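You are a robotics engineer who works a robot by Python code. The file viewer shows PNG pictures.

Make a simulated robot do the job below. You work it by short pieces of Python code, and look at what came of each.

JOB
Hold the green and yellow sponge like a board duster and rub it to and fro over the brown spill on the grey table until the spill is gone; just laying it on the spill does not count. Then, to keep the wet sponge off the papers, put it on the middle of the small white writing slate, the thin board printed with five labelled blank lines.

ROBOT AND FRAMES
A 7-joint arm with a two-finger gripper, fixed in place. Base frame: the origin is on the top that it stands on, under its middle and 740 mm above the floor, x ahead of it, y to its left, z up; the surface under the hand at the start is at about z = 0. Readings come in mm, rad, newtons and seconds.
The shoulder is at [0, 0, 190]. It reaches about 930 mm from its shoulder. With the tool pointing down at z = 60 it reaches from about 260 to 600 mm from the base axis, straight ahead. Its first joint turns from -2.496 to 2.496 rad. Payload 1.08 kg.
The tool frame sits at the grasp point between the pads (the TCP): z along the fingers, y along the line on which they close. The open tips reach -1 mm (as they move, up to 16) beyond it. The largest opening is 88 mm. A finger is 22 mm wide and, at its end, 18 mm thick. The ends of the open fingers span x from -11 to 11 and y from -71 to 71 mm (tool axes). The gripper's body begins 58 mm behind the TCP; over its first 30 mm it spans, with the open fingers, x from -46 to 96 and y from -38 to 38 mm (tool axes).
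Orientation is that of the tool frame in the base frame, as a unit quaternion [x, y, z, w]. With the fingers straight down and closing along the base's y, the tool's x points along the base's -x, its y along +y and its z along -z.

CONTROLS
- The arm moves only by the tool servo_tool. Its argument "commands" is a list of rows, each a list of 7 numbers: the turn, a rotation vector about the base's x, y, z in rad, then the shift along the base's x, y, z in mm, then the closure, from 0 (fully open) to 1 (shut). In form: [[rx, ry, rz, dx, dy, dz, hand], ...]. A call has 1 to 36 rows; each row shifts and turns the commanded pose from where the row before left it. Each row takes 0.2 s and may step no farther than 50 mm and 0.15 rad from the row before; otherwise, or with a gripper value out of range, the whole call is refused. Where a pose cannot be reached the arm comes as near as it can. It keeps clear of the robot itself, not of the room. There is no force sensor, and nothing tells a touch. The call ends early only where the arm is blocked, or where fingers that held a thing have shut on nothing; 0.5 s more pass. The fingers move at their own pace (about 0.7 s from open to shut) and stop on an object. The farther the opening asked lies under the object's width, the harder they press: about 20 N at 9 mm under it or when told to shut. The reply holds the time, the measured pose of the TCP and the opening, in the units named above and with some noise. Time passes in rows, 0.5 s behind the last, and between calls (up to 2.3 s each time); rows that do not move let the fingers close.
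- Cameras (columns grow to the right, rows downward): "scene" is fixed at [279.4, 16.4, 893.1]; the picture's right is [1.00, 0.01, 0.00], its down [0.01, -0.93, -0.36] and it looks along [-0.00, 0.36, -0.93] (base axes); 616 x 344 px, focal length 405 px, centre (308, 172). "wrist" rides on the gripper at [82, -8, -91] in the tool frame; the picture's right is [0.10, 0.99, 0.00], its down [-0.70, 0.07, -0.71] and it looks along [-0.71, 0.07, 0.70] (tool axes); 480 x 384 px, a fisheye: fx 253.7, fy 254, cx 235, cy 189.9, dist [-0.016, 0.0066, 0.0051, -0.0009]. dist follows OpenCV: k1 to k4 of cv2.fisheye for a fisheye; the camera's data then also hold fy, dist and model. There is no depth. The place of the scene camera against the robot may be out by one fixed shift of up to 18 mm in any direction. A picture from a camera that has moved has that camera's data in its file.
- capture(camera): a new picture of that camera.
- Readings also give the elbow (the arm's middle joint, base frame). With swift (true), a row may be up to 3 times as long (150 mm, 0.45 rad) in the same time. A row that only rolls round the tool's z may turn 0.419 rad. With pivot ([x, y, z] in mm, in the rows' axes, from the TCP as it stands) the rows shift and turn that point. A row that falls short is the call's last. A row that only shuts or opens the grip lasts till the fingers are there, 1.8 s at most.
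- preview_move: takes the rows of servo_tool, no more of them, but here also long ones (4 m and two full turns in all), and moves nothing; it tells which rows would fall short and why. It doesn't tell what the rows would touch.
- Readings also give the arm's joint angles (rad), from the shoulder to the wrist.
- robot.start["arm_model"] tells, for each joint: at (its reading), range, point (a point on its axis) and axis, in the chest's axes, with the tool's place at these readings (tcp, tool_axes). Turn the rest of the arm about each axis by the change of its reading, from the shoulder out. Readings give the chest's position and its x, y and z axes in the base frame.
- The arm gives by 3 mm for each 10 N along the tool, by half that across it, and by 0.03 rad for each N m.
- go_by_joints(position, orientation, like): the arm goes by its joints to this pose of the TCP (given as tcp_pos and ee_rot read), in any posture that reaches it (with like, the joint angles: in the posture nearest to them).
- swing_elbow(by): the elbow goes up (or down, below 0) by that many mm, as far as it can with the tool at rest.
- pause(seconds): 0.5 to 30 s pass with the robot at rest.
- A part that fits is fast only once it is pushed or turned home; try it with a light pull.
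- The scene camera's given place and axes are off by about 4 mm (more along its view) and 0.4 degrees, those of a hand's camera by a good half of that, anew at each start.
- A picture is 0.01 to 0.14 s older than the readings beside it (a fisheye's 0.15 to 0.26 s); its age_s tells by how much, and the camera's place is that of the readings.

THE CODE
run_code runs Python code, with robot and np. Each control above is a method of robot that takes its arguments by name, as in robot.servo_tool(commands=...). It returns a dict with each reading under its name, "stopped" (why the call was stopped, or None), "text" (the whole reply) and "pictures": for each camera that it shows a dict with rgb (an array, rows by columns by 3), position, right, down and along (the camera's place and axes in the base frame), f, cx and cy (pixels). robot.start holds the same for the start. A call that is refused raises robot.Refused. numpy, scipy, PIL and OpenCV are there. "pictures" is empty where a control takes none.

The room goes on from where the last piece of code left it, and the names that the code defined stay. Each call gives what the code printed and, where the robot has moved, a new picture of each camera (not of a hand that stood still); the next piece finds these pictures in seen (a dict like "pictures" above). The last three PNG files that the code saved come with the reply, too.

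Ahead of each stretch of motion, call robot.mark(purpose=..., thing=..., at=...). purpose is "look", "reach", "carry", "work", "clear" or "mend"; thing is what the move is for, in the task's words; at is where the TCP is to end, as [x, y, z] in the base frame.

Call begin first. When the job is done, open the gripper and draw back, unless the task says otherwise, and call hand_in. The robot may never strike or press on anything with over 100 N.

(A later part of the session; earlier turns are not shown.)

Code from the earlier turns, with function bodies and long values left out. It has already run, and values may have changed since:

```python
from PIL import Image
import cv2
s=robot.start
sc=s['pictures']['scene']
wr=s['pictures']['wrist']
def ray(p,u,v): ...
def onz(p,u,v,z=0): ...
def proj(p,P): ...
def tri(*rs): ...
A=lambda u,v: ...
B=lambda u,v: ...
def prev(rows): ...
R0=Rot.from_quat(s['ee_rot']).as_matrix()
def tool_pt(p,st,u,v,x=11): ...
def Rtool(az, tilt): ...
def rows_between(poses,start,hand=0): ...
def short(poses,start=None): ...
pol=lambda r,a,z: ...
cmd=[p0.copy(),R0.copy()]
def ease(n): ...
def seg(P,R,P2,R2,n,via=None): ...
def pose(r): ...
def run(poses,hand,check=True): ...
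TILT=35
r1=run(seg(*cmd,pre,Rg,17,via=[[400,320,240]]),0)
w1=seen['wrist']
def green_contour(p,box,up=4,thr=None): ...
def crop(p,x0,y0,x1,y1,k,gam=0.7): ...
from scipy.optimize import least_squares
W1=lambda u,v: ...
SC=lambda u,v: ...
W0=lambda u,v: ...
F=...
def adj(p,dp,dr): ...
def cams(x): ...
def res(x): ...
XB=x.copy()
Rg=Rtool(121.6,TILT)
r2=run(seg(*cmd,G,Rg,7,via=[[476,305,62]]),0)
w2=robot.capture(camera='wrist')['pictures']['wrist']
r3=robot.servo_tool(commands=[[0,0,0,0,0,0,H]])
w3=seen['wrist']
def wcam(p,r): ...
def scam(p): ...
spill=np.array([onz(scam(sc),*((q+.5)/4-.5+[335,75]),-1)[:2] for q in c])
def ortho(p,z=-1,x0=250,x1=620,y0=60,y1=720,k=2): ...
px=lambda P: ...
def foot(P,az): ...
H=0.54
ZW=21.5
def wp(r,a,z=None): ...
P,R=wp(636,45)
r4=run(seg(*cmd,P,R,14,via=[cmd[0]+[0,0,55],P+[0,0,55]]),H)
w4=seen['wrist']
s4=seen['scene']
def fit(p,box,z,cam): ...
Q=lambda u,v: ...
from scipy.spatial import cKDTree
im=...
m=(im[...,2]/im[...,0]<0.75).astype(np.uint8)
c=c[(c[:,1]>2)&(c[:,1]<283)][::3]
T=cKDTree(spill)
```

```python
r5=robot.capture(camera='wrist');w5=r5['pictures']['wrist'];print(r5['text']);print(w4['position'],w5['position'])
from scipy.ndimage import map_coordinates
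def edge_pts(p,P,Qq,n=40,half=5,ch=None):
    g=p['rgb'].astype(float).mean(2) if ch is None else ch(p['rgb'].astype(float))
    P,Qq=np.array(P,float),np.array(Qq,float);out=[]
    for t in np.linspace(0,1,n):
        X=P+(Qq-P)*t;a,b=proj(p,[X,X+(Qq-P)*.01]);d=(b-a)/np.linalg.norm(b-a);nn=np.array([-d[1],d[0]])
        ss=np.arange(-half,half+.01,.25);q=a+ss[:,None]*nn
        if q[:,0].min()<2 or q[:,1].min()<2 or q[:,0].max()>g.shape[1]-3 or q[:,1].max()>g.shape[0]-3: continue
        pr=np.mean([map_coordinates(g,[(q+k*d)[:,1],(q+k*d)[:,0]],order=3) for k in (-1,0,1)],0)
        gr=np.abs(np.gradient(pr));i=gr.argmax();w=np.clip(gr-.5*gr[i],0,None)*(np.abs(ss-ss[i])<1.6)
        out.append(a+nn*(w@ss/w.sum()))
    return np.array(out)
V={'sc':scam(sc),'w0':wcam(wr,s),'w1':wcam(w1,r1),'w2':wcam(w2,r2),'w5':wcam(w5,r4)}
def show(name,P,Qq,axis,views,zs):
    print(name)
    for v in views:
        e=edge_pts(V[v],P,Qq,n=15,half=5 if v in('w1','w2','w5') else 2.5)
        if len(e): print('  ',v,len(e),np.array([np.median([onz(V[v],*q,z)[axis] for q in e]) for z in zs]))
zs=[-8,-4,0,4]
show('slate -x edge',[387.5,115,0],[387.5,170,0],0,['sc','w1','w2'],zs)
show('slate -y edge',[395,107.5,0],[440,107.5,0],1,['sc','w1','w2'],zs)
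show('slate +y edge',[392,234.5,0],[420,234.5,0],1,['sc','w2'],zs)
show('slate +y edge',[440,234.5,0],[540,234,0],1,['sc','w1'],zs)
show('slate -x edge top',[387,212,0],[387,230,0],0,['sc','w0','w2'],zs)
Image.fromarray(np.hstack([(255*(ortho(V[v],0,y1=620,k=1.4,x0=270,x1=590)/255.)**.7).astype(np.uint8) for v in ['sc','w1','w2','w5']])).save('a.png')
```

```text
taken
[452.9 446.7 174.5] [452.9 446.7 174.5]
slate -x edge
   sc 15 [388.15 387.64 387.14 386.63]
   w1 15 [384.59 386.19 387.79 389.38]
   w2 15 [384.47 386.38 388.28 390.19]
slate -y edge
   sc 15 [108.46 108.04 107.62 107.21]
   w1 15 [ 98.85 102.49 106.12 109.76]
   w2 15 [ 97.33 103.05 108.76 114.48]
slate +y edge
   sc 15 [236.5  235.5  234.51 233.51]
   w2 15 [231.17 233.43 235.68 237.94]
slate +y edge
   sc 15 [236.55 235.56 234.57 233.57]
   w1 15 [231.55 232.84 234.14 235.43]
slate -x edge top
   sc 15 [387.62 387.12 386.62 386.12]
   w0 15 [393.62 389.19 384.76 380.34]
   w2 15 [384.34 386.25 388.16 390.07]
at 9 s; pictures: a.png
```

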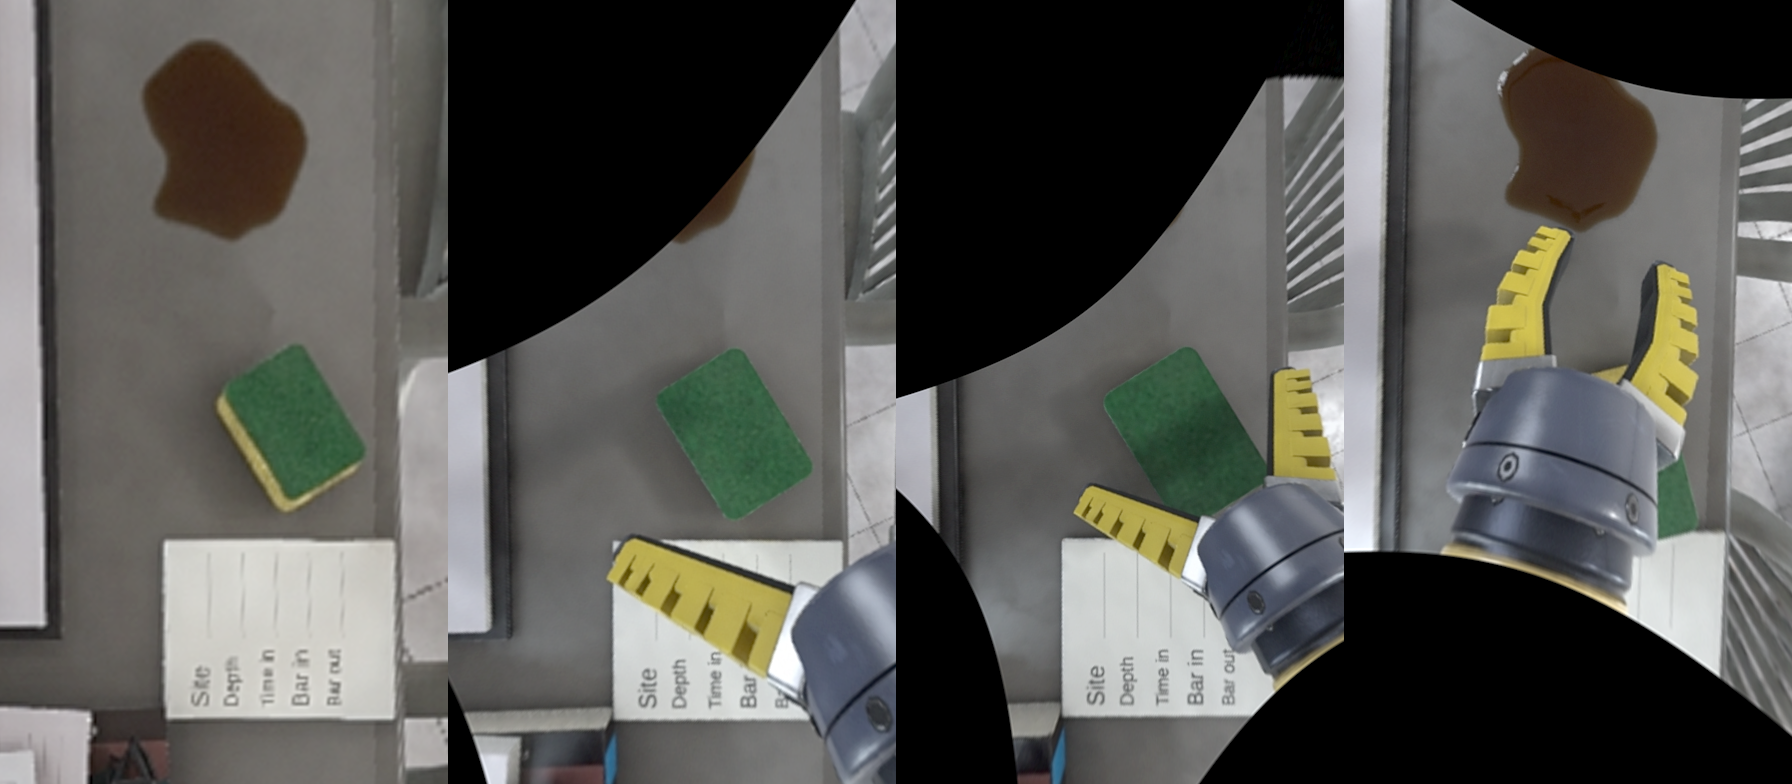

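```python
RAW={'sc':sc,'w0':wr,'w1':w1,'w2':w2,'w5':w5}
RR={'w0':R0,'w1':pose(r1)[1],'w2':pose(r2)[1],'w5':pose(r4)[1]}
def dirs(p,uv,fs=1.):
    uv=np.array(uv,float).reshape(-1,2)
    if p.get('model')=='fisheye':
        K=np.array([[p['f']*fs,0,p['cx']],[0,p['fy']*fs,p['cy']],[0,0,1.]])
        xy=cv2.fisheye.undistortPoints(uv[:,None].copy(),K,np.array(p['dist'],float))[:,0]
    else: xy=(uv-[p['cx'],p['cy']])/p['f']
    return xy[:,:1]*p['right']+xy[:,1:]*p['down']+p['along']
def onzs(p,uv,z):
    d=dirs(p,uv);return p['position']+d*((z-p['position'][2])/d[:,2:])
L={} # name:(axis, z key, {view:pts})
def addline(name,axis,zk,specs):
    L[name]=(axis,zk,{v:edge_pts(V[v],P,Qq,n=8,half=h) for v,P,Qq,h in specs})
addline('s-x',0,'s',[('sc',[387.5,115,0],[387,228,0],2.5),('w1',[387.5,115,0],[387.5,190,0],5),('w2',[387.5,115,0],[387.5,228,0],5),('w0',[385,212,0],[385,230,0],2.5)])
addline('s-y',1,'s',[('sc',[395,107.5,0],[545,107.5,0],2.5),('w1',[395,106.5,0],[490,106.5,0],4),('w2',[395,108.5,0],[500,108.5,0],4)])
addline('s+y',1,'s',[('sc',[395,234.5,0],[545,234.5,0],2.5),('w1',[430,234,0],[545,234,0],5),('w2',[393,235.5,0],[422,235.5,0],5),('w5',[527,240,0],[536,240,0],3)])
addline('cw',0,'c',[('sc',[302.7,180,6],[291,720,6],2.5),('w0',[302.7,190,6],[292,660,6],2),('w1',[302.7,180,6],[299,350,6],3),('w2',[302.7,270,4],[299,325,4],3),('w5',[300,280,0],[306,610,0],4)])
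addline('tb',0,'t',[('sc',[538,250,0],[530,600,0],2),('w1',[537,250,0],[537,500,0],4),('w2',[536,370,0],[535,520,0],4),('w5',[533,400,0],[540,530,0],4)])
for k,(ax,zk,d) in L.items():
    for v,e in d.items(): print(k,v,onzs(V[v],e,0)[:,ax])
def spill_edge(v,off,z):
    p=V[v];g=p['rgb'].astype(float)[...,2];out=[]
    S=np.c_[spill+off,np.full(len(spill),z)];uv=proj(p,S);N=len(uv)
    for i in range(0,N,1 if v=='sc' else 14):
        a=uv[i];d=uv[(i+8)%N]-uv[i-8];d/=np.linalg.norm(d);nn=np.array([-d[1],d[0]]);h=7 if v=='w5' else 3
        ss=np.arange(-h,h+.01,.1);q=a+ss[:,None]*nn
        if q[:,1].min()<1 or (v=='w5' and (a[1]>138 or a[0]<128 and a[1]<120)):continue
        pr=map_coordinates(g,[q[:,1],q[:,0]],order=1);mid=(pr[:5].mean()+pr[-5:].mean())/2
        out.append(q[np.abs(pr-mid).argmin()])
    return np.array(out)
SP={'sc':spill_edge('sc',0,-1),'w5':spill_edge('w5',np.array([5.6,7.5]),-8),'w0':spill_edge('w0',0,-3)}
CW={'w1':green_contour(w1,(165,60,290,215))[::6],'w2':green_contour(w2,(160,60,320,275))[::8],'sc':green_contour(sc,(365,155,432,225))[::2]}
names=[k for k in F if k!='spg']
wv=['w0','w1','w2','w5']
def solve(sp=.5,sr=.002,sf=1e-4):
    sig=np.array([8]*3+[.005]*3+[1.7]*3+[.003]*3+([sp]*3+[sr]*3)*4+[sf])
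    def cams(x):
        C={'sc':adj(sc,x[0:3],x[3:6])}
        for i,v in enumerate(wv):
            C[v]=adj(RAW[v],RR[v]@x[6:9]+x[12+6*i:15+6*i],RR[v]@x[9:12]+x[15+6*i:18+6*i]);C[v]['f']*=1+x[36];C[v]['fy']*=1+x[36]
        return C
    nb=37;nl=nb+4+2*len(L)
    def res(x):
        C=cams(x);o=[x[:nb]/sig];Z=dict(zip('sctg',x[nb:nb+4]))
        for j,(k,(ax,zk,d)) in enumerate(L.items()):
            a,b=x[nb+4+2*j:nb+6+2*j]
            for v,e in d.items():
                P=onzs(C[v],e,Z[zk]);o.append((P[:,ax]-a-b*.01*(P[:,1-ax]-350))/(1.5 if v!='w0' else 2.5))
        T=cKDTree(onzs(C['sc'],SP['sc'],Z['t'])[:,:2]);S=T.data;N=len(S)
        for v in ['w5','w0']:
            P=onzs(C[v],SP[v],Z['t'])[:,:2];i=T.query(P)[1];t=S[(i+8)%N]-S[i-8];t/=np.linalg.norm(t,axis=1)[:,None]
            o.append(((P-S[i])[:,0]*t[:,1]-(P-S[i])[:,1]*t[:,0])/(2 if v=='w5' else 4))
        rr={v:cv2.minAreaRect((onzs(C[v],CW[v],Z['g'])[:,:2]-[475,310]).astype(np.float32)) for v in CW}
        for v in ['w2','sc']:
            o.append((np.array(rr[v][0])-rr['w1'][0])/.5);o.append((np.array(rr[v][1])-rr['w1'][1])/(.4 if v=='w2' else 1.2))
        for i,k in enumerate(names):
            X=x[nl+3*i:nl+3+3*i]
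            for c,uv in F[k].items(): o.append((proj(C[c],X)[0]-uv)/.4)
            if k in ('28','29','21','30','8','9','7','calw','calline'): o.append([(X[2]-Z['c'])/.3])
            if k in ('sl1','sl2','sl4','l1','l3','l4','l5','S','D'): o.append([(X[2]-Z['s'])/.3])
        return np.concatenate(o)
    x0=np.concatenate([XB[:12],np.zeros(25),[0,6,-2,27],[387,0,107,0,234,0,299,-2,536,-1],XB[24:-3]])
    xs=np.concatenate([sig,np.ones(len(x0)-nb)])
    so=least_squares(lambda y:res((y-10)*xs+x0),np.full(len(x0),10.),loss='soft_l1',diff_step=1e-3,max_nfev=25)
    x=(so.x-10)*xs+x0;sd=np.sqrt(np.diag(np.linalg.inv(so.jac.T@so.jac)))*xs
    print('cost',round(so.cost,1),'scene',x[0:3],np.degrees(x[3:6]),'mount',x[6:9],np.degrees(x[9:12]),'f%',round(100*x[36],2))
    for i,v in enumerate(wv): print('  ',v,x[12+6*i:15+6*i],np.degrees(x[15+6*i:18+6*i]))
    print('  z slate,cal,table,sponge',x[nb:nb+4],sd[nb:nb+4],'lines',x[nb+4:nl])
    return x,cams(x)
xa,Ca=solve()
xb,Cb=solve(3,.008)
```

```text
s-x sc [388.18 387.3  386.64 386.77 387.13 386.7  386.56 386.74]
s-x w1 [388.18 387.87 387.84 387.73 387.67 387.63 387.65 387.7 ]
s-x w2 [388.59 388.38 388.24 388.18 388.19 388.2  388.16 388.16]
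s-x w0 [384.79 384.69 384.69 384.71 384.75 384.78 384.86 385.09]
s-y sc [107.27 107.62 107.8  107.55 107.53 107.89 106.4  106.52]
s-y w1 [106.19 105.98 106.09 106.19 106.38 106.29 106.1  106.48]
s-y w2 [108.82 108.7  108.87 108.79 108.89 108.77 109.05 109.01]
s+y sc [234.43 234.6  234.74 234.93 234.78 233.2  233.65 234.49]
s+y w1 [231.05 234.24 234.27 233.92 234.01 233.65 234.16 233.98]
s+y w2 [235.78 235.54 235.74 235.72 235.55 235.92 235.58 235.  ]
s+y w5 [239.98 240.21 240.28 240.04 239.83 239.58 239.49 239.49]
cw sc [301.92 300.97 299.28 297.45 296.07 294.82 292.88 292.31]
cw w0 [307.47 306.62 303.48 302.47 302.2  299.72 298.54 301.54]
cw w1 [300.51 299.82 295.98 295.41 298.55 297.89 297.53 297.09]
cw w2 [299.87 299.61 299.53 299.5  299.29 299.02 298.67 298.23]
cw w5 [295.31 296.39 297.36 298.43 299.72 300.65 302.   302.67]
tb sc [537.12 537.6  537.76 537.9  537.67 536.9  535.9  534.85]
tb w1 [537.44 537.19 537.18 536.6  536.97 536.82 536.45 536.38]
tb w2 [534.5  534.26 534.22 534.09 534.13 534.05 534.17 533.91]
tb w5 [534.43 534.95 536.18 536.58 537.18 538.43 539.1  539.77]
cost 58.3 scene [ -1.14  -4.98 -11.14] [ 0.47  0.11 -0.53] mount [ 0.84  2.78 -1.52] [0.14 0.19 0.04] f% 0.0
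   w0 [-0.1  -0.16  0.01] [-0.24 -0.04 -0.24]
   w1 [ 0.    0.09 -1.24] [ 0.1  -0.14 -0.05]
   w2 [0.37 0.27 0.28] [ 0.14  0.01 -0.03]
   w5 [-0.22 -0.15  0.32] [0.01 0.05 1.14]
  z slate,cal,table,sponge [-3.09  2.46 -7.41 25.83] [1.48 1.47 1.72 1.86] lines [388.74  -1.01 106.4   -0.5  234.89  -0.51 303.63  -1.43 543.56   0.11]
cost 36.6 scene [ -1.8   -2.32 -13.86] [ 0.35  0.07 -0.2 ] mount [ 0.99  0.31 -1.06] [ 0.13  0.03 -0.04] f% -0.0
   w0 [-1.73 -0.17 -1.31] [-0.32 -0.18 -0.09]
   w1 [-0.78  0.73 -0.03] [ 0.26 -0.07  0.16]
   w2 [0.9  0.82 2.1 ] [0.32 0.36 0.07]
   w5 [-0.36 -2.34  3.02] [0.08 0.24 2.39]
  z slate,cal,table,sponge [-0.57  4.73 -3.59 28.32] [1.26 1.29 0.82 1.73] lines [386.58  -1.38 107.26   0.03 234.84  -0.13 301.43  -2.18 539.84  -0.45]
at 9 s; pictures: none, as the robot has not moved
```

```python
Rg=Rtool(106.4,TILT)
G=np.array([476.5,308.,19.])
robot.mark(purpose='mend',thing='green and yellow sponge',at=G.tolist())
r6=run(seg(*cmd,G,Rg,12,via=[[463,390,85],[477,306,85]]),0)
```

```text
max step 21.090297986599968 0.0792214962001475
every row is in reach
clock: 11.5
tcp_pos: [475.1, 307.6, 17.0]
ee_rot: [0.573, 0.763, 0.181, -0.238]
gripper_width: 87.6
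joint angles: [-0.607, 0.515, 0.195, 0.152, 0.672, 0.377, 1.164]
elbow: [369.3, 145.0, 311.0]
joints allow a turn about the tool's z of: [1.745, -4.712]
chest position: [-0.7, -1.0, 275.1]
chest axes: [[1.0, 0.0, 0.0], [0.0, 1.0, 0.0], [0.0, 0.0, 1.0]]
err [-1.4 -0.4 -2. ] [-0.14 -0.25 -0.27]
at 12 s; pictures: scene, wrist
```

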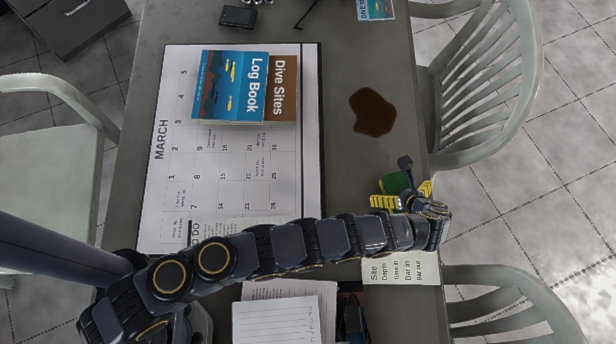

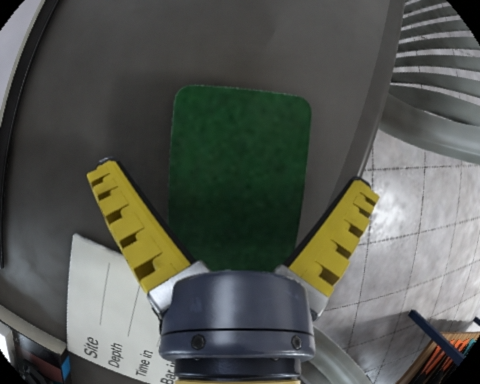

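```python
w6=seen['wrist'];s6=seen['scene']
def sponge_rel(p,r,z,box=(150,50,330,275),vmax=200):
    P,R=pose(r);c=green_contour(p,box);c=c[c[:,1]<vmax];pts=onzs(p,c,z)-P
    n=R[:,1].copy();n[2]=0;n/=np.linalg.norm(n);h=np.cross([0,0,1],n)
    a,b=pts@h,pts@n;k=(a<a.max()-12)
    l,rr=np.median(b[k&(b<0)]),np.median(b[k&(b>0)])
    return np.array([np.median(a[(np.abs(b)<18)&(a>10)]),l,rr,rr-l])
for z in [22,26,30]:
    print(z,'w1',sponge_rel(w1,r1,z),'w2',sponge_rel(w2,r2,z),'w6',sponge_rel(w6,r6,z))
V.update(w6=w6,w1=w1,w2=w2)
show('slate -x edge',[387.5,115,0],[387.5,170,0],0,['w1','w2','w6'],zs)
show('slate -y edge',[395,110,0],[440,110,0],1,['w1','w2','w6'],zs)
show('slate +y edge',[396,235.5,0],[412,235.5,0],1,['w2','w6'],zs)
Image.fromarray(crop(w6,0,0,480,384,3,0.7)).save('a.png')
Image.fromarray(crop(s6,350,140,470,240,9,0.7)).save('b.png')
```

```text
22 w1 [ 67.03 -38.83  26.47  65.3 ] w2 [ 46.72 -33.43  31.87  65.3 ] w6 [ 41.95 -30.79  35.34  66.13]
26 w1 [ 65.96 -38.23  25.74  63.97] w2 [ 45.69 -32.67  30.51  63.18] w6 [ 41.02 -30.02  33.88  63.9 ]
30 w1 [ 64.88 -37.62  25.01  62.63] w2 [ 44.66 -31.91  29.15  61.06] w6 [ 40.1  -29.25  32.42  61.67]
slate -x edge
   w1 15 [387.05 388.63 390.21 391.79]
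   w2 15 [386.7  388.59 390.48 392.37]
   w6 15 [385.69 387.78 389.87 391.96]
slate -y edge
   w1 15 [ 99.33 102.95 106.57 110.18]
   w2 15 [ 98.38 104.06 109.75 115.43]
   w6 15 [ 95.66 101.68 107.69 113.7 ]
slate +y edge
   w2 15 [230.94 233.18 235.42 237.66]
   w6 15 [229.75 232.16 234.56 236.97]
at 12 s; pictures: a.png, b.png
```

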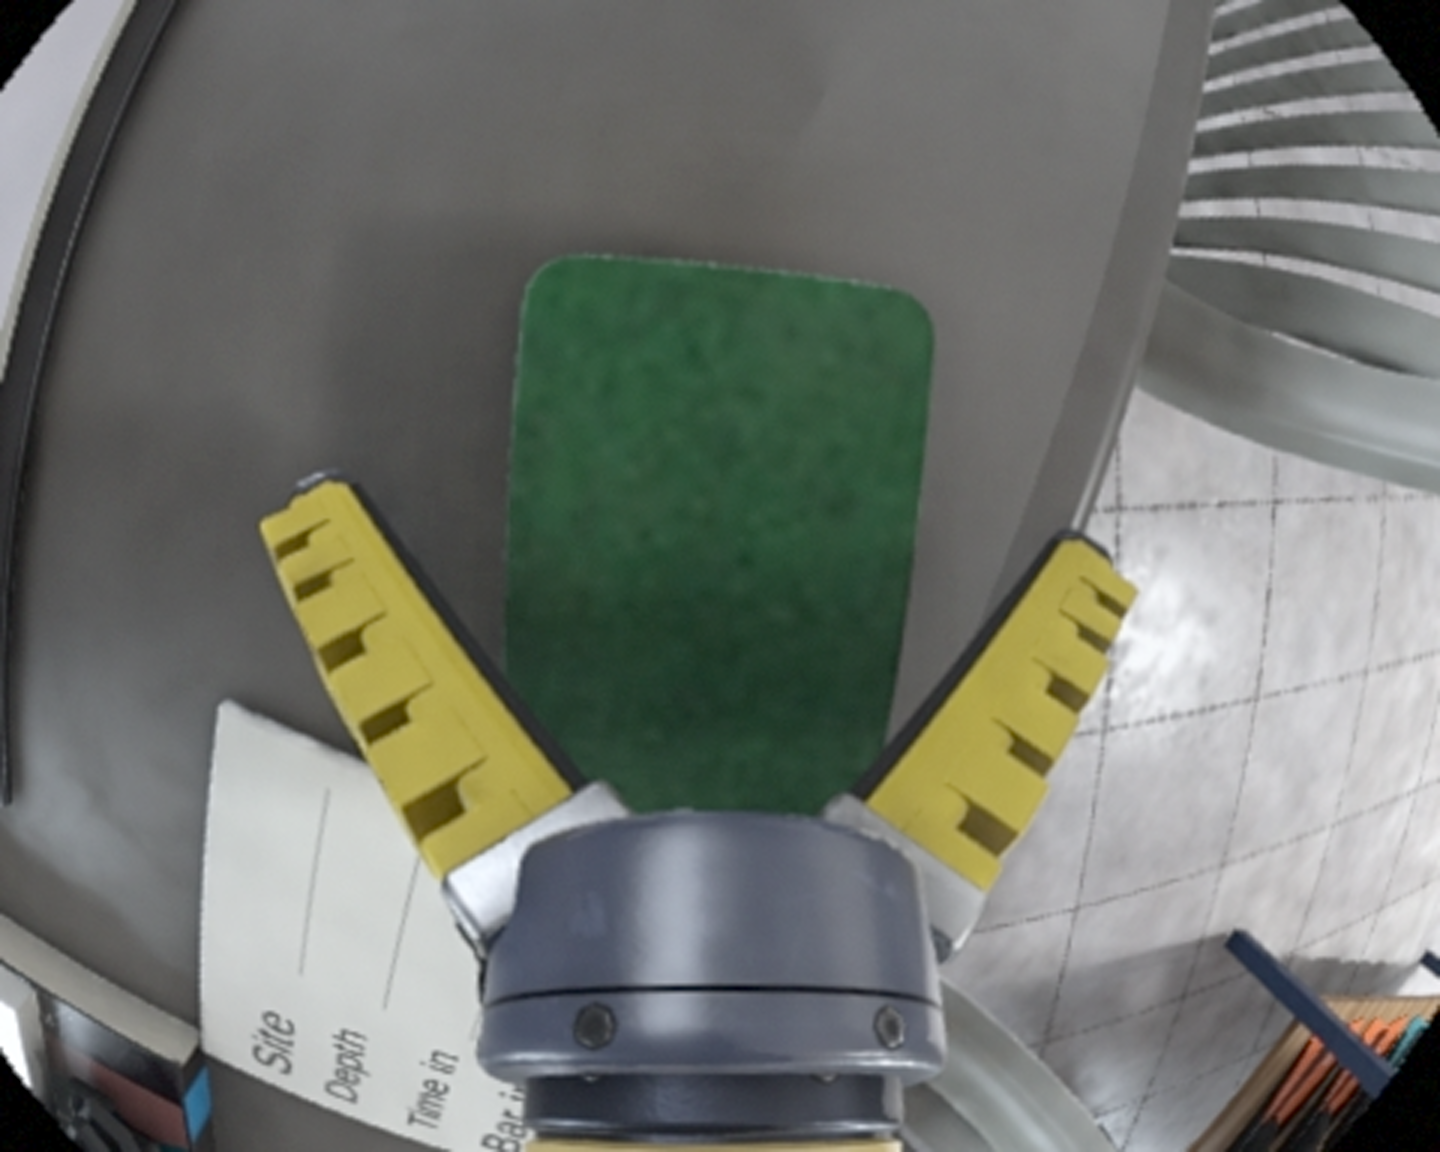

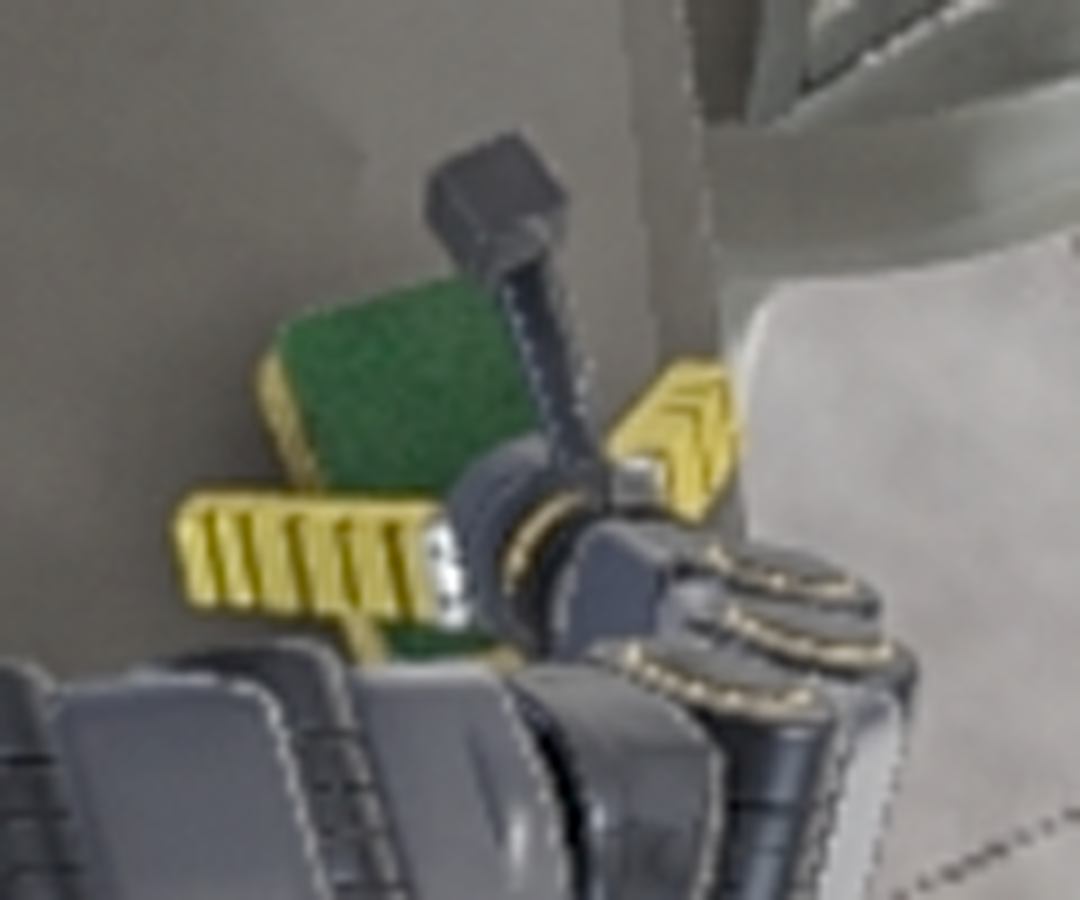

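```python
H=0.48
robot.mark(purpose='mend',thing='green and yellow sponge',at=G.tolist())
r7=robot.servo_tool(commands=[[0,0,0,0,0,0,H]]);print(r7['text'])
w7=robot.capture(camera='wrist')['pictures']['wrist']
print(sponge_rel(w7,r7,26,vmax=135),sponge_rel(w6,r6,26,vmax=135))
Image.fromarray(crop(w7,110,50,370,330,4,0.7)).save('a.png')
```

```text
clock: 12.3
tcp_pos: [476.8, 307.3, 16.8]
ee_rot: [0.573, 0.763, 0.183, -0.237]
gripper_width: 49.4
joint angles: [-0.607, 0.515, 0.195, 0.152, 0.672, 0.377, 1.164]
elbow: [369.1, 146.1, 312.1]
joints allow a turn about the tool's z of: [1.745, -4.712]
chest position: [-0.7, -1.0, 275.1]
chest axes: [[1.0, 0.0, 0.0], [0.0, 1.0, 0.0], [0.0, 0.0, 1.0]]
[ 44.42 -30.62  32.    62.62] [ 41.02 -30.29  33.96  64.25]
at 12 s; pictures: scene, wrist, a.png
```

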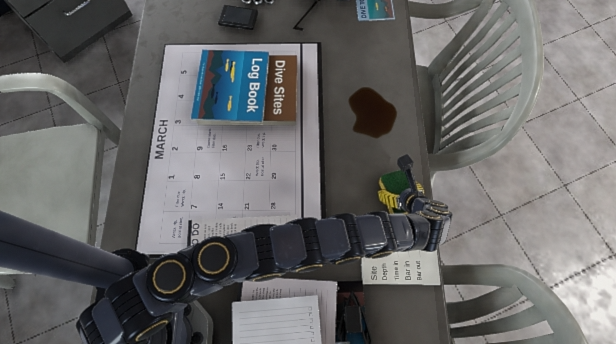

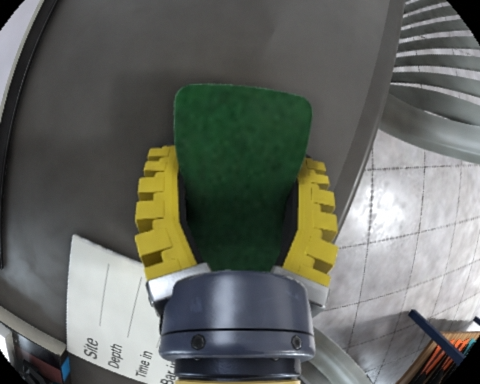

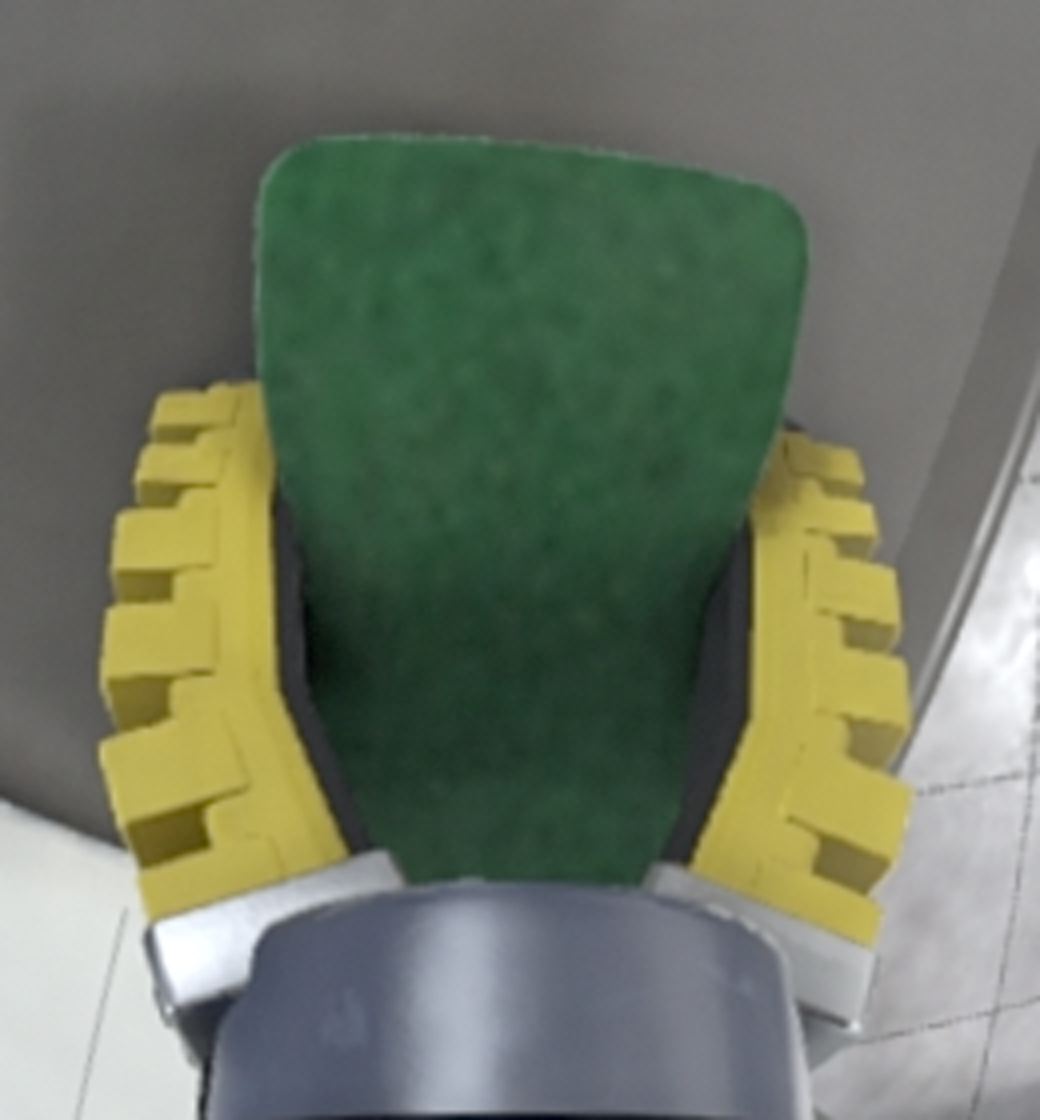

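```python
Pl=G+[0,0,25]
robot.mark(purpose='carry',thing='green and yellow sponge',at=Pl.tolist())
r8=run(seg(*cmd,Pl,Rg,4),H)
w8=robot.capture(camera='wrist')['pictures']['wrist']
print(sponge_rel(w8,r8,r8['tcp_pos'][2]+9.2,vmax=135))
Image.fromarray(crop(w8,110,50,370,330,4,0.7)).save('a.png')
```

```text
max step 8.838834764831848 3.4394224954478965e-16
every row is in reach
clock: 13.4
tcp_pos: [477.7, 307.8, 44.2]
ee_rot: [0.573, 0.763, 0.183, -0.237]
gripper_width: 49.0
joint angles: [-0.599, 0.489, 0.197, 0.166, 0.634, 0.379, 1.185]
elbow: [371.4, 139.1, 336.0]
joints allow a turn about the tool's z of: [1.745, -4.712]
chest position: [-0.7, -1.0, 275.1]
chest axes: [[1.0, 0.0, 0.0], [0.0, 1.0, 0.0], [0.0, 0.0, 1.0]]
err [ 1.2 -0.2  0.2] [-0.03 -0.47 -0.35]
[ 40.77 -31.06  31.41  62.47]
at 13 s; pictures: scene, wrist, a.png
```

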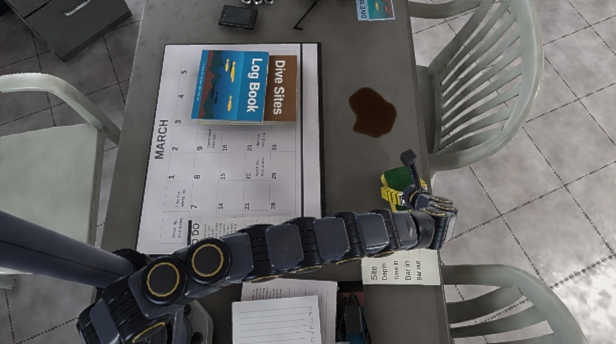

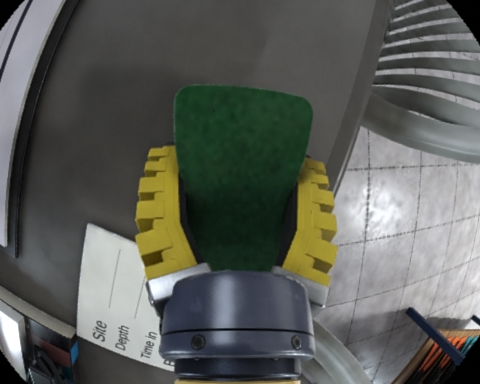

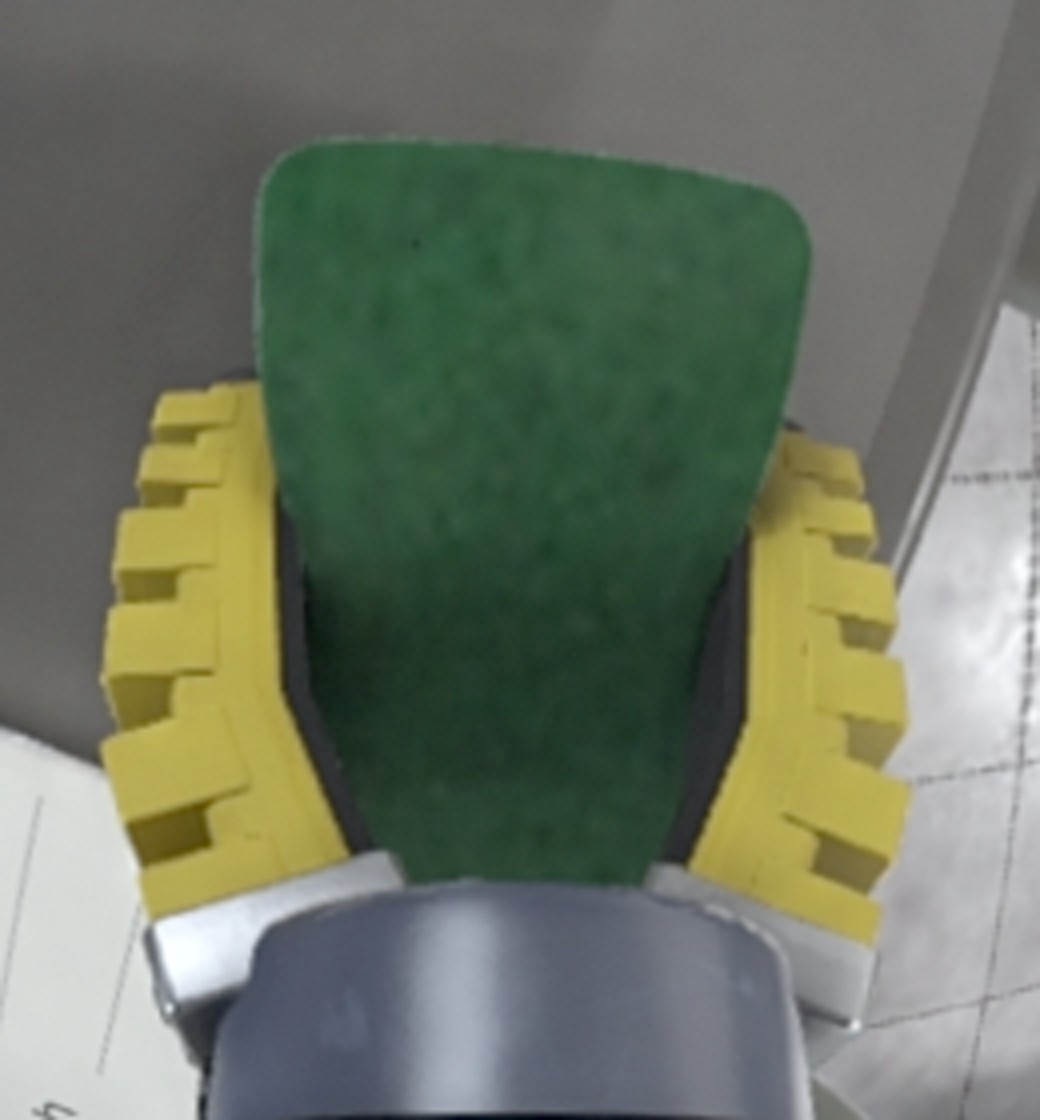

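```python
ZW=16.5
P,R=wp(640,45)
robot.mark(purpose='carry',thing='green and yellow sponge',at=P.tolist())
r9=run(seg(*cmd,P,R,12,via=[P+[0,-5,35]]),H)
w9=robot.capture(camera='wrist')['pictures']['wrist']
print(sponge_rel(w9,r9,r9['tcp_pos'][2]+9.2,vmax=135))
Image.fromarray(crop(w9,110,50,370,330,4,0.7)).save('a.png')
```

```text
max step 23.9605925260168 0.11383456149844916
every row is in reach
clock: 16.1
tcp_pos: [452.9, 453.2, 16.8]
ee_rot: [0.842, 0.447, 0.268, -0.14]
gripper_width: 49.5
joint angles: [-0.852, 0.48, 0.087, 0.23, 0.675, 0.077, 2.222]
elbow: [287.6, 269.4, 323.1]
joints allow a turn about the tool's z of: [0.698, -6.283]
chest position: [-0.7, -1.0, 275.1]
chest axes: [[1.0, 0.0, 0.0], [0.0, 1.0, 0.0], [0.0, 0.0, 1.0]]
err [0.35 0.65 0.3 ] [ 0.04 -0.29 -0.14]
[ 42.44 -29.36  32.33  61.69]
at 16 s; pictures: scene, wrist, a.png
```

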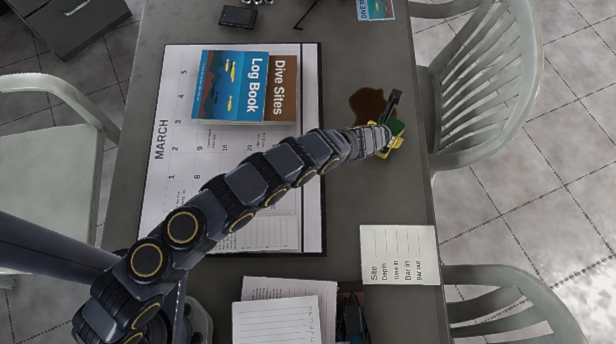

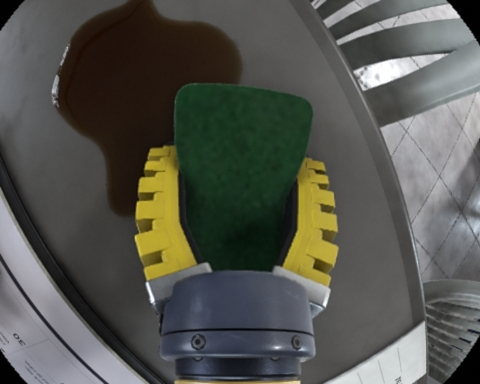

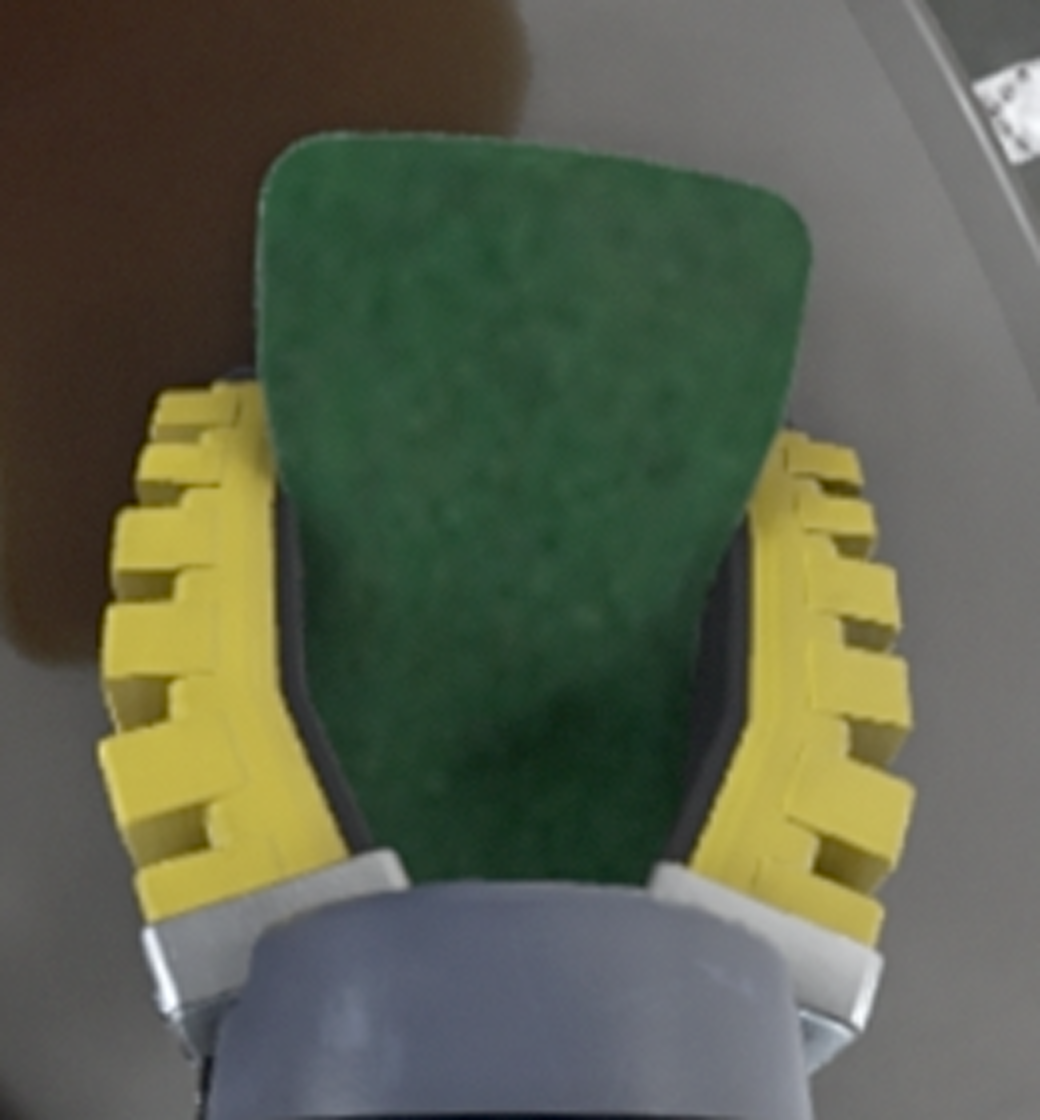

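```python
cur=[640,45]
def strokes(pts,n=6):
    out=[]
    for r,a in pts:
        for u in ease(n): out.append(wp(cur[0]+(r-cur[0])*u,cur[1]+(a-cur[1])*u))
        cur[:]=[r,a]
    return out
def bounds(ps):
    f=np.concatenate([foot(P-5*np.r_[R[:2,0]/np.linalg.norm(R[:2,0]),0],np.degrees(np.arctan2(R[1,0],R[0,0]))) for P,R in ps]);return f.min(0),f.max(0)
ZW=16
ps=strokes([(636,54),(650,45)]);print(bounds(ps))
robot.mark(purpose='work',thing='brown spill',at=ps[-1][0].tolist())
r10=run(ps,H)
w10=robot.capture(camera='wrist')['pictures']['wrist']
Image.fromarray(crop(w10,0,0,480,384,3,0.7)).save('a.png')
```

```text
(array([322.85, 396.07]), array([509.63, 566.12]))
max step 25.55833520593999 0.03926990816987248
every row is in reach
clock: 18.8
tcp_pos: [459.2, 459.7, 16.9]
ee_rot: [0.844, 0.447, 0.264, -0.138]
gripper_width: 49.5
joint angles: [-0.911, 0.496, 0.127, 0.199, 0.534, 0.105, 2.354]
elbow: [288.6, 275.7, 317.4]
joints allow a turn about the tool's z of: [0.698, -6.109]
chest position: [-0.7, -1.0, 275.1]
chest axes: [[1.0, 0.0, 0.0], [0.0, 1.0, 0.0], [0.0, 0.0, 1.0]]
err [-0.42  0.08  0.9 ] [-0.39  0.05 -0.24]
at 19 s; pictures: scene, wrist, a.png
```

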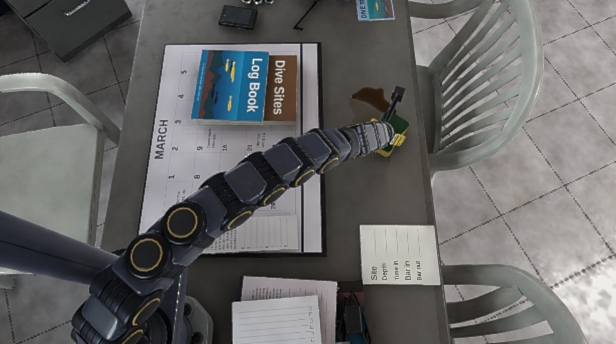

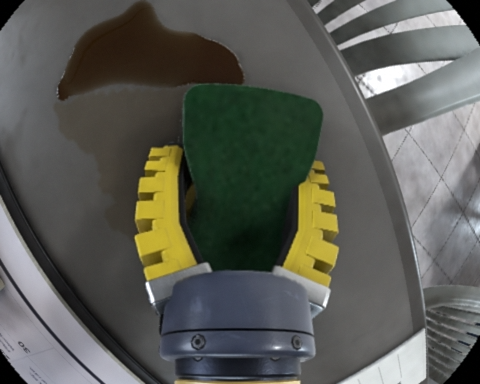

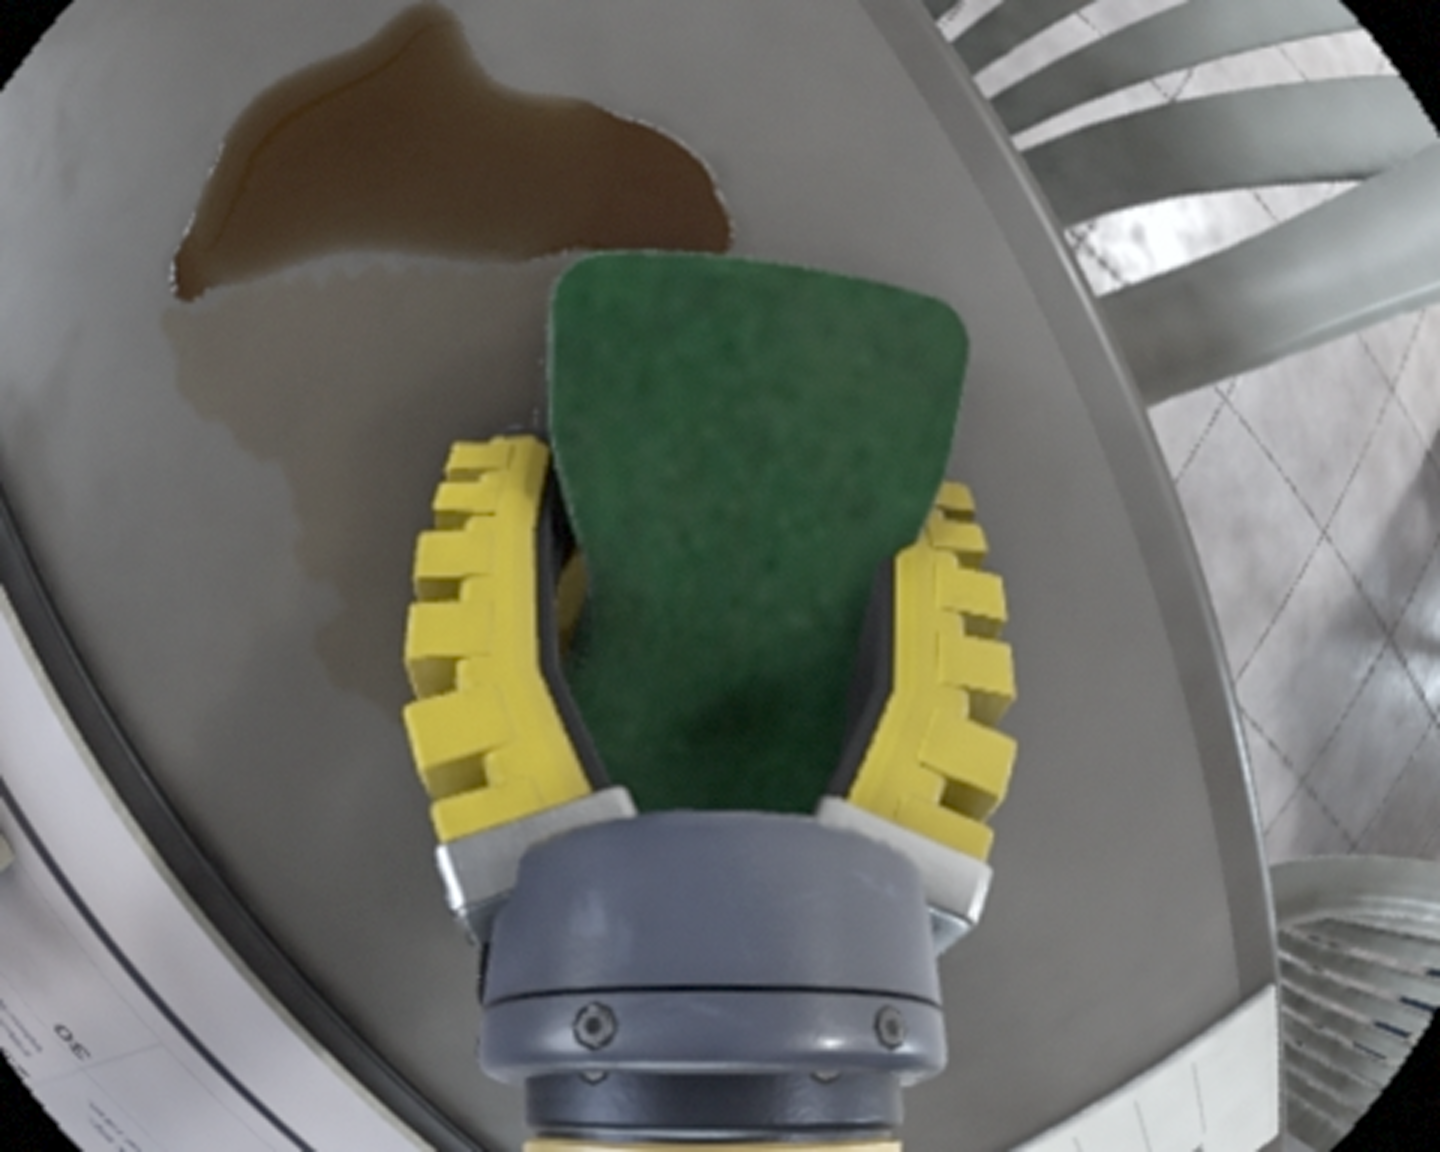

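```python
ps=strokes([(678,56),(700,45.5),(703,57),(703,45.5)],7);print(bounds(ps))
robot.mark(purpose='work',thing='brown spill',at=ps[-1][0].tolist())
r11=run(ps,H)
w11=robot.capture(camera='wrist')['pictures']['wrist']
Image.fromarray(crop(w11,0,0,480,384,3,0.7)).save('a.png')
```

```text
(array([329.36, 403.93]), array([542.6 , 640.51]))
max step 31.395348621342293 0.04466281394973127
every row is in reach
clock: 24.9
tcp_pos: [493.4, 501.6, 17.6]
ee_rot: [0.84, 0.452, 0.265, -0.142]
gripper_width: 49.5
joint angles: [-0.885, 0.611, 0.091, 0.0, 0.293, 0.244, 2.717]
elbow: [292.4, 285.4, 255.9]
joints allow a turn about the tool's z of: [0.175, -5.934]
chest position: [-0.7, -1.0, 275.1]
chest axes: [[1.0, 0.0, 0.0], [0.0, 1.0, 0.0], [0.0, 0.0, 1.0]]
err [0.66 0.18 1.6 ] [-0.04 -0.04  0.05]
at 25 s; pictures: scene, wrist, a.png
```

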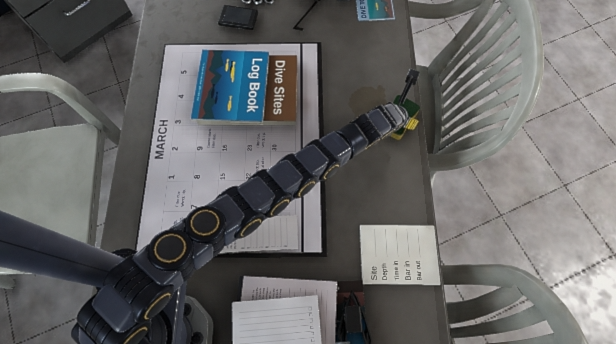

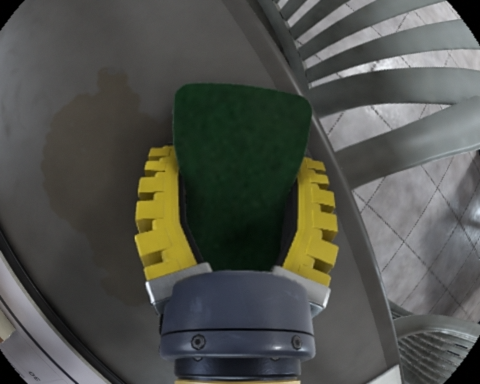

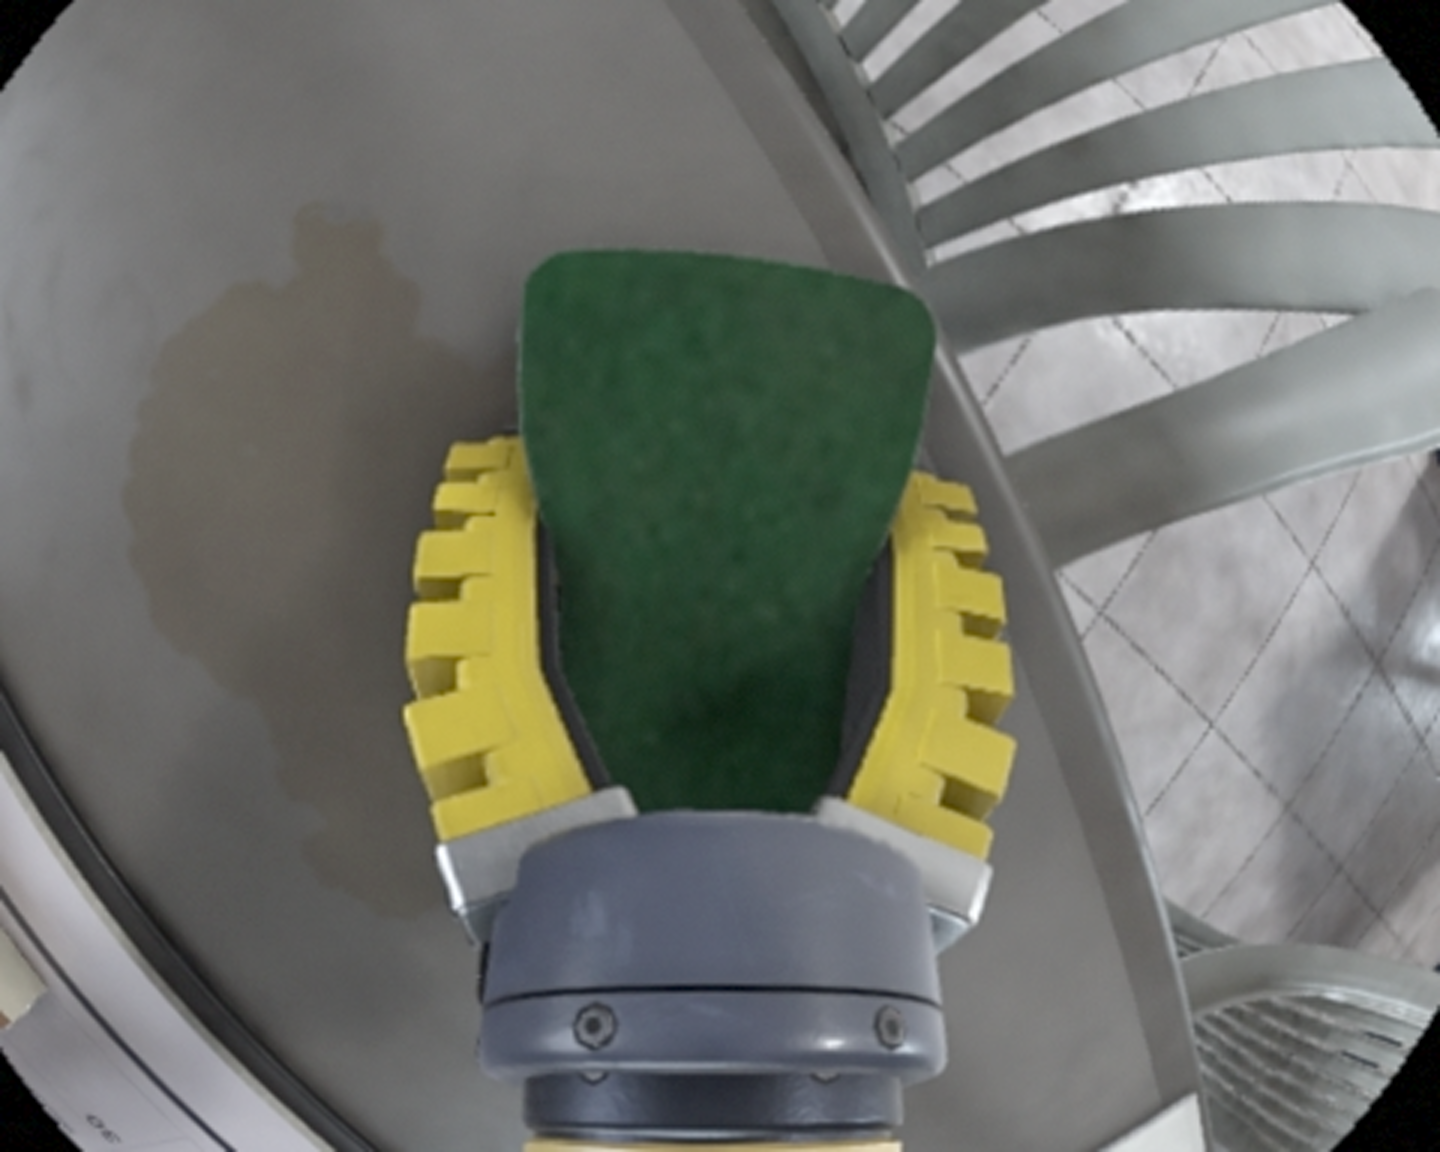

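```python
s11=seen['scene']
def film(p,z=-3,k=2.5):
    o=ortho(p,z,x0=300,x1=560,y0=400,y1=660,k=k).astype(np.float32)
    g=cv2.GaussianBlur(o,(0,0),2.5)+1
    d=np.log(g[...,0]/g[...,2]);d0=np.median(d[(g.mean(2)>40)])
    return np.vstack([(255*(o/255)**.7).astype(np.uint8),np.repeat(np.clip(60+(d-d0)*900,0,255).astype(np.uint8)[...,None],3,2)])
SCAM=lambda p:adj(p,xb[0:3],xb[3:6])
Image.fromarray(np.hstack([film(w10),film(w11),film(SCAM(s11))])).save('a.png')
for uv in [(310,205),(370,210),(125,500),(160,630),(305,860),(400,915),(250,285)]:
    P=onz(w11,*A(*uv),-3);print(P,np.hypot(*P[:2]).round(),np.degrees(np.arctan2(P[1],P[0])).round(1))
```

```text
[455.18 598.73  -3.  ] 752.0 52.8
[465.94 589.37  -3.  ] 751.0 51.7
[383.16 571.07  -3.  ] 688.0 56.1
[374.8  541.68  -3.  ] 659.0 55.3
[374.03 478.73  -3.  ] 608.0 52.0
[387.16 456.28  -3.  ] 598.0 49.7
[435.82 591.64  -3.  ] 735.0 53.6
at 25 s; pictures: a.png
```

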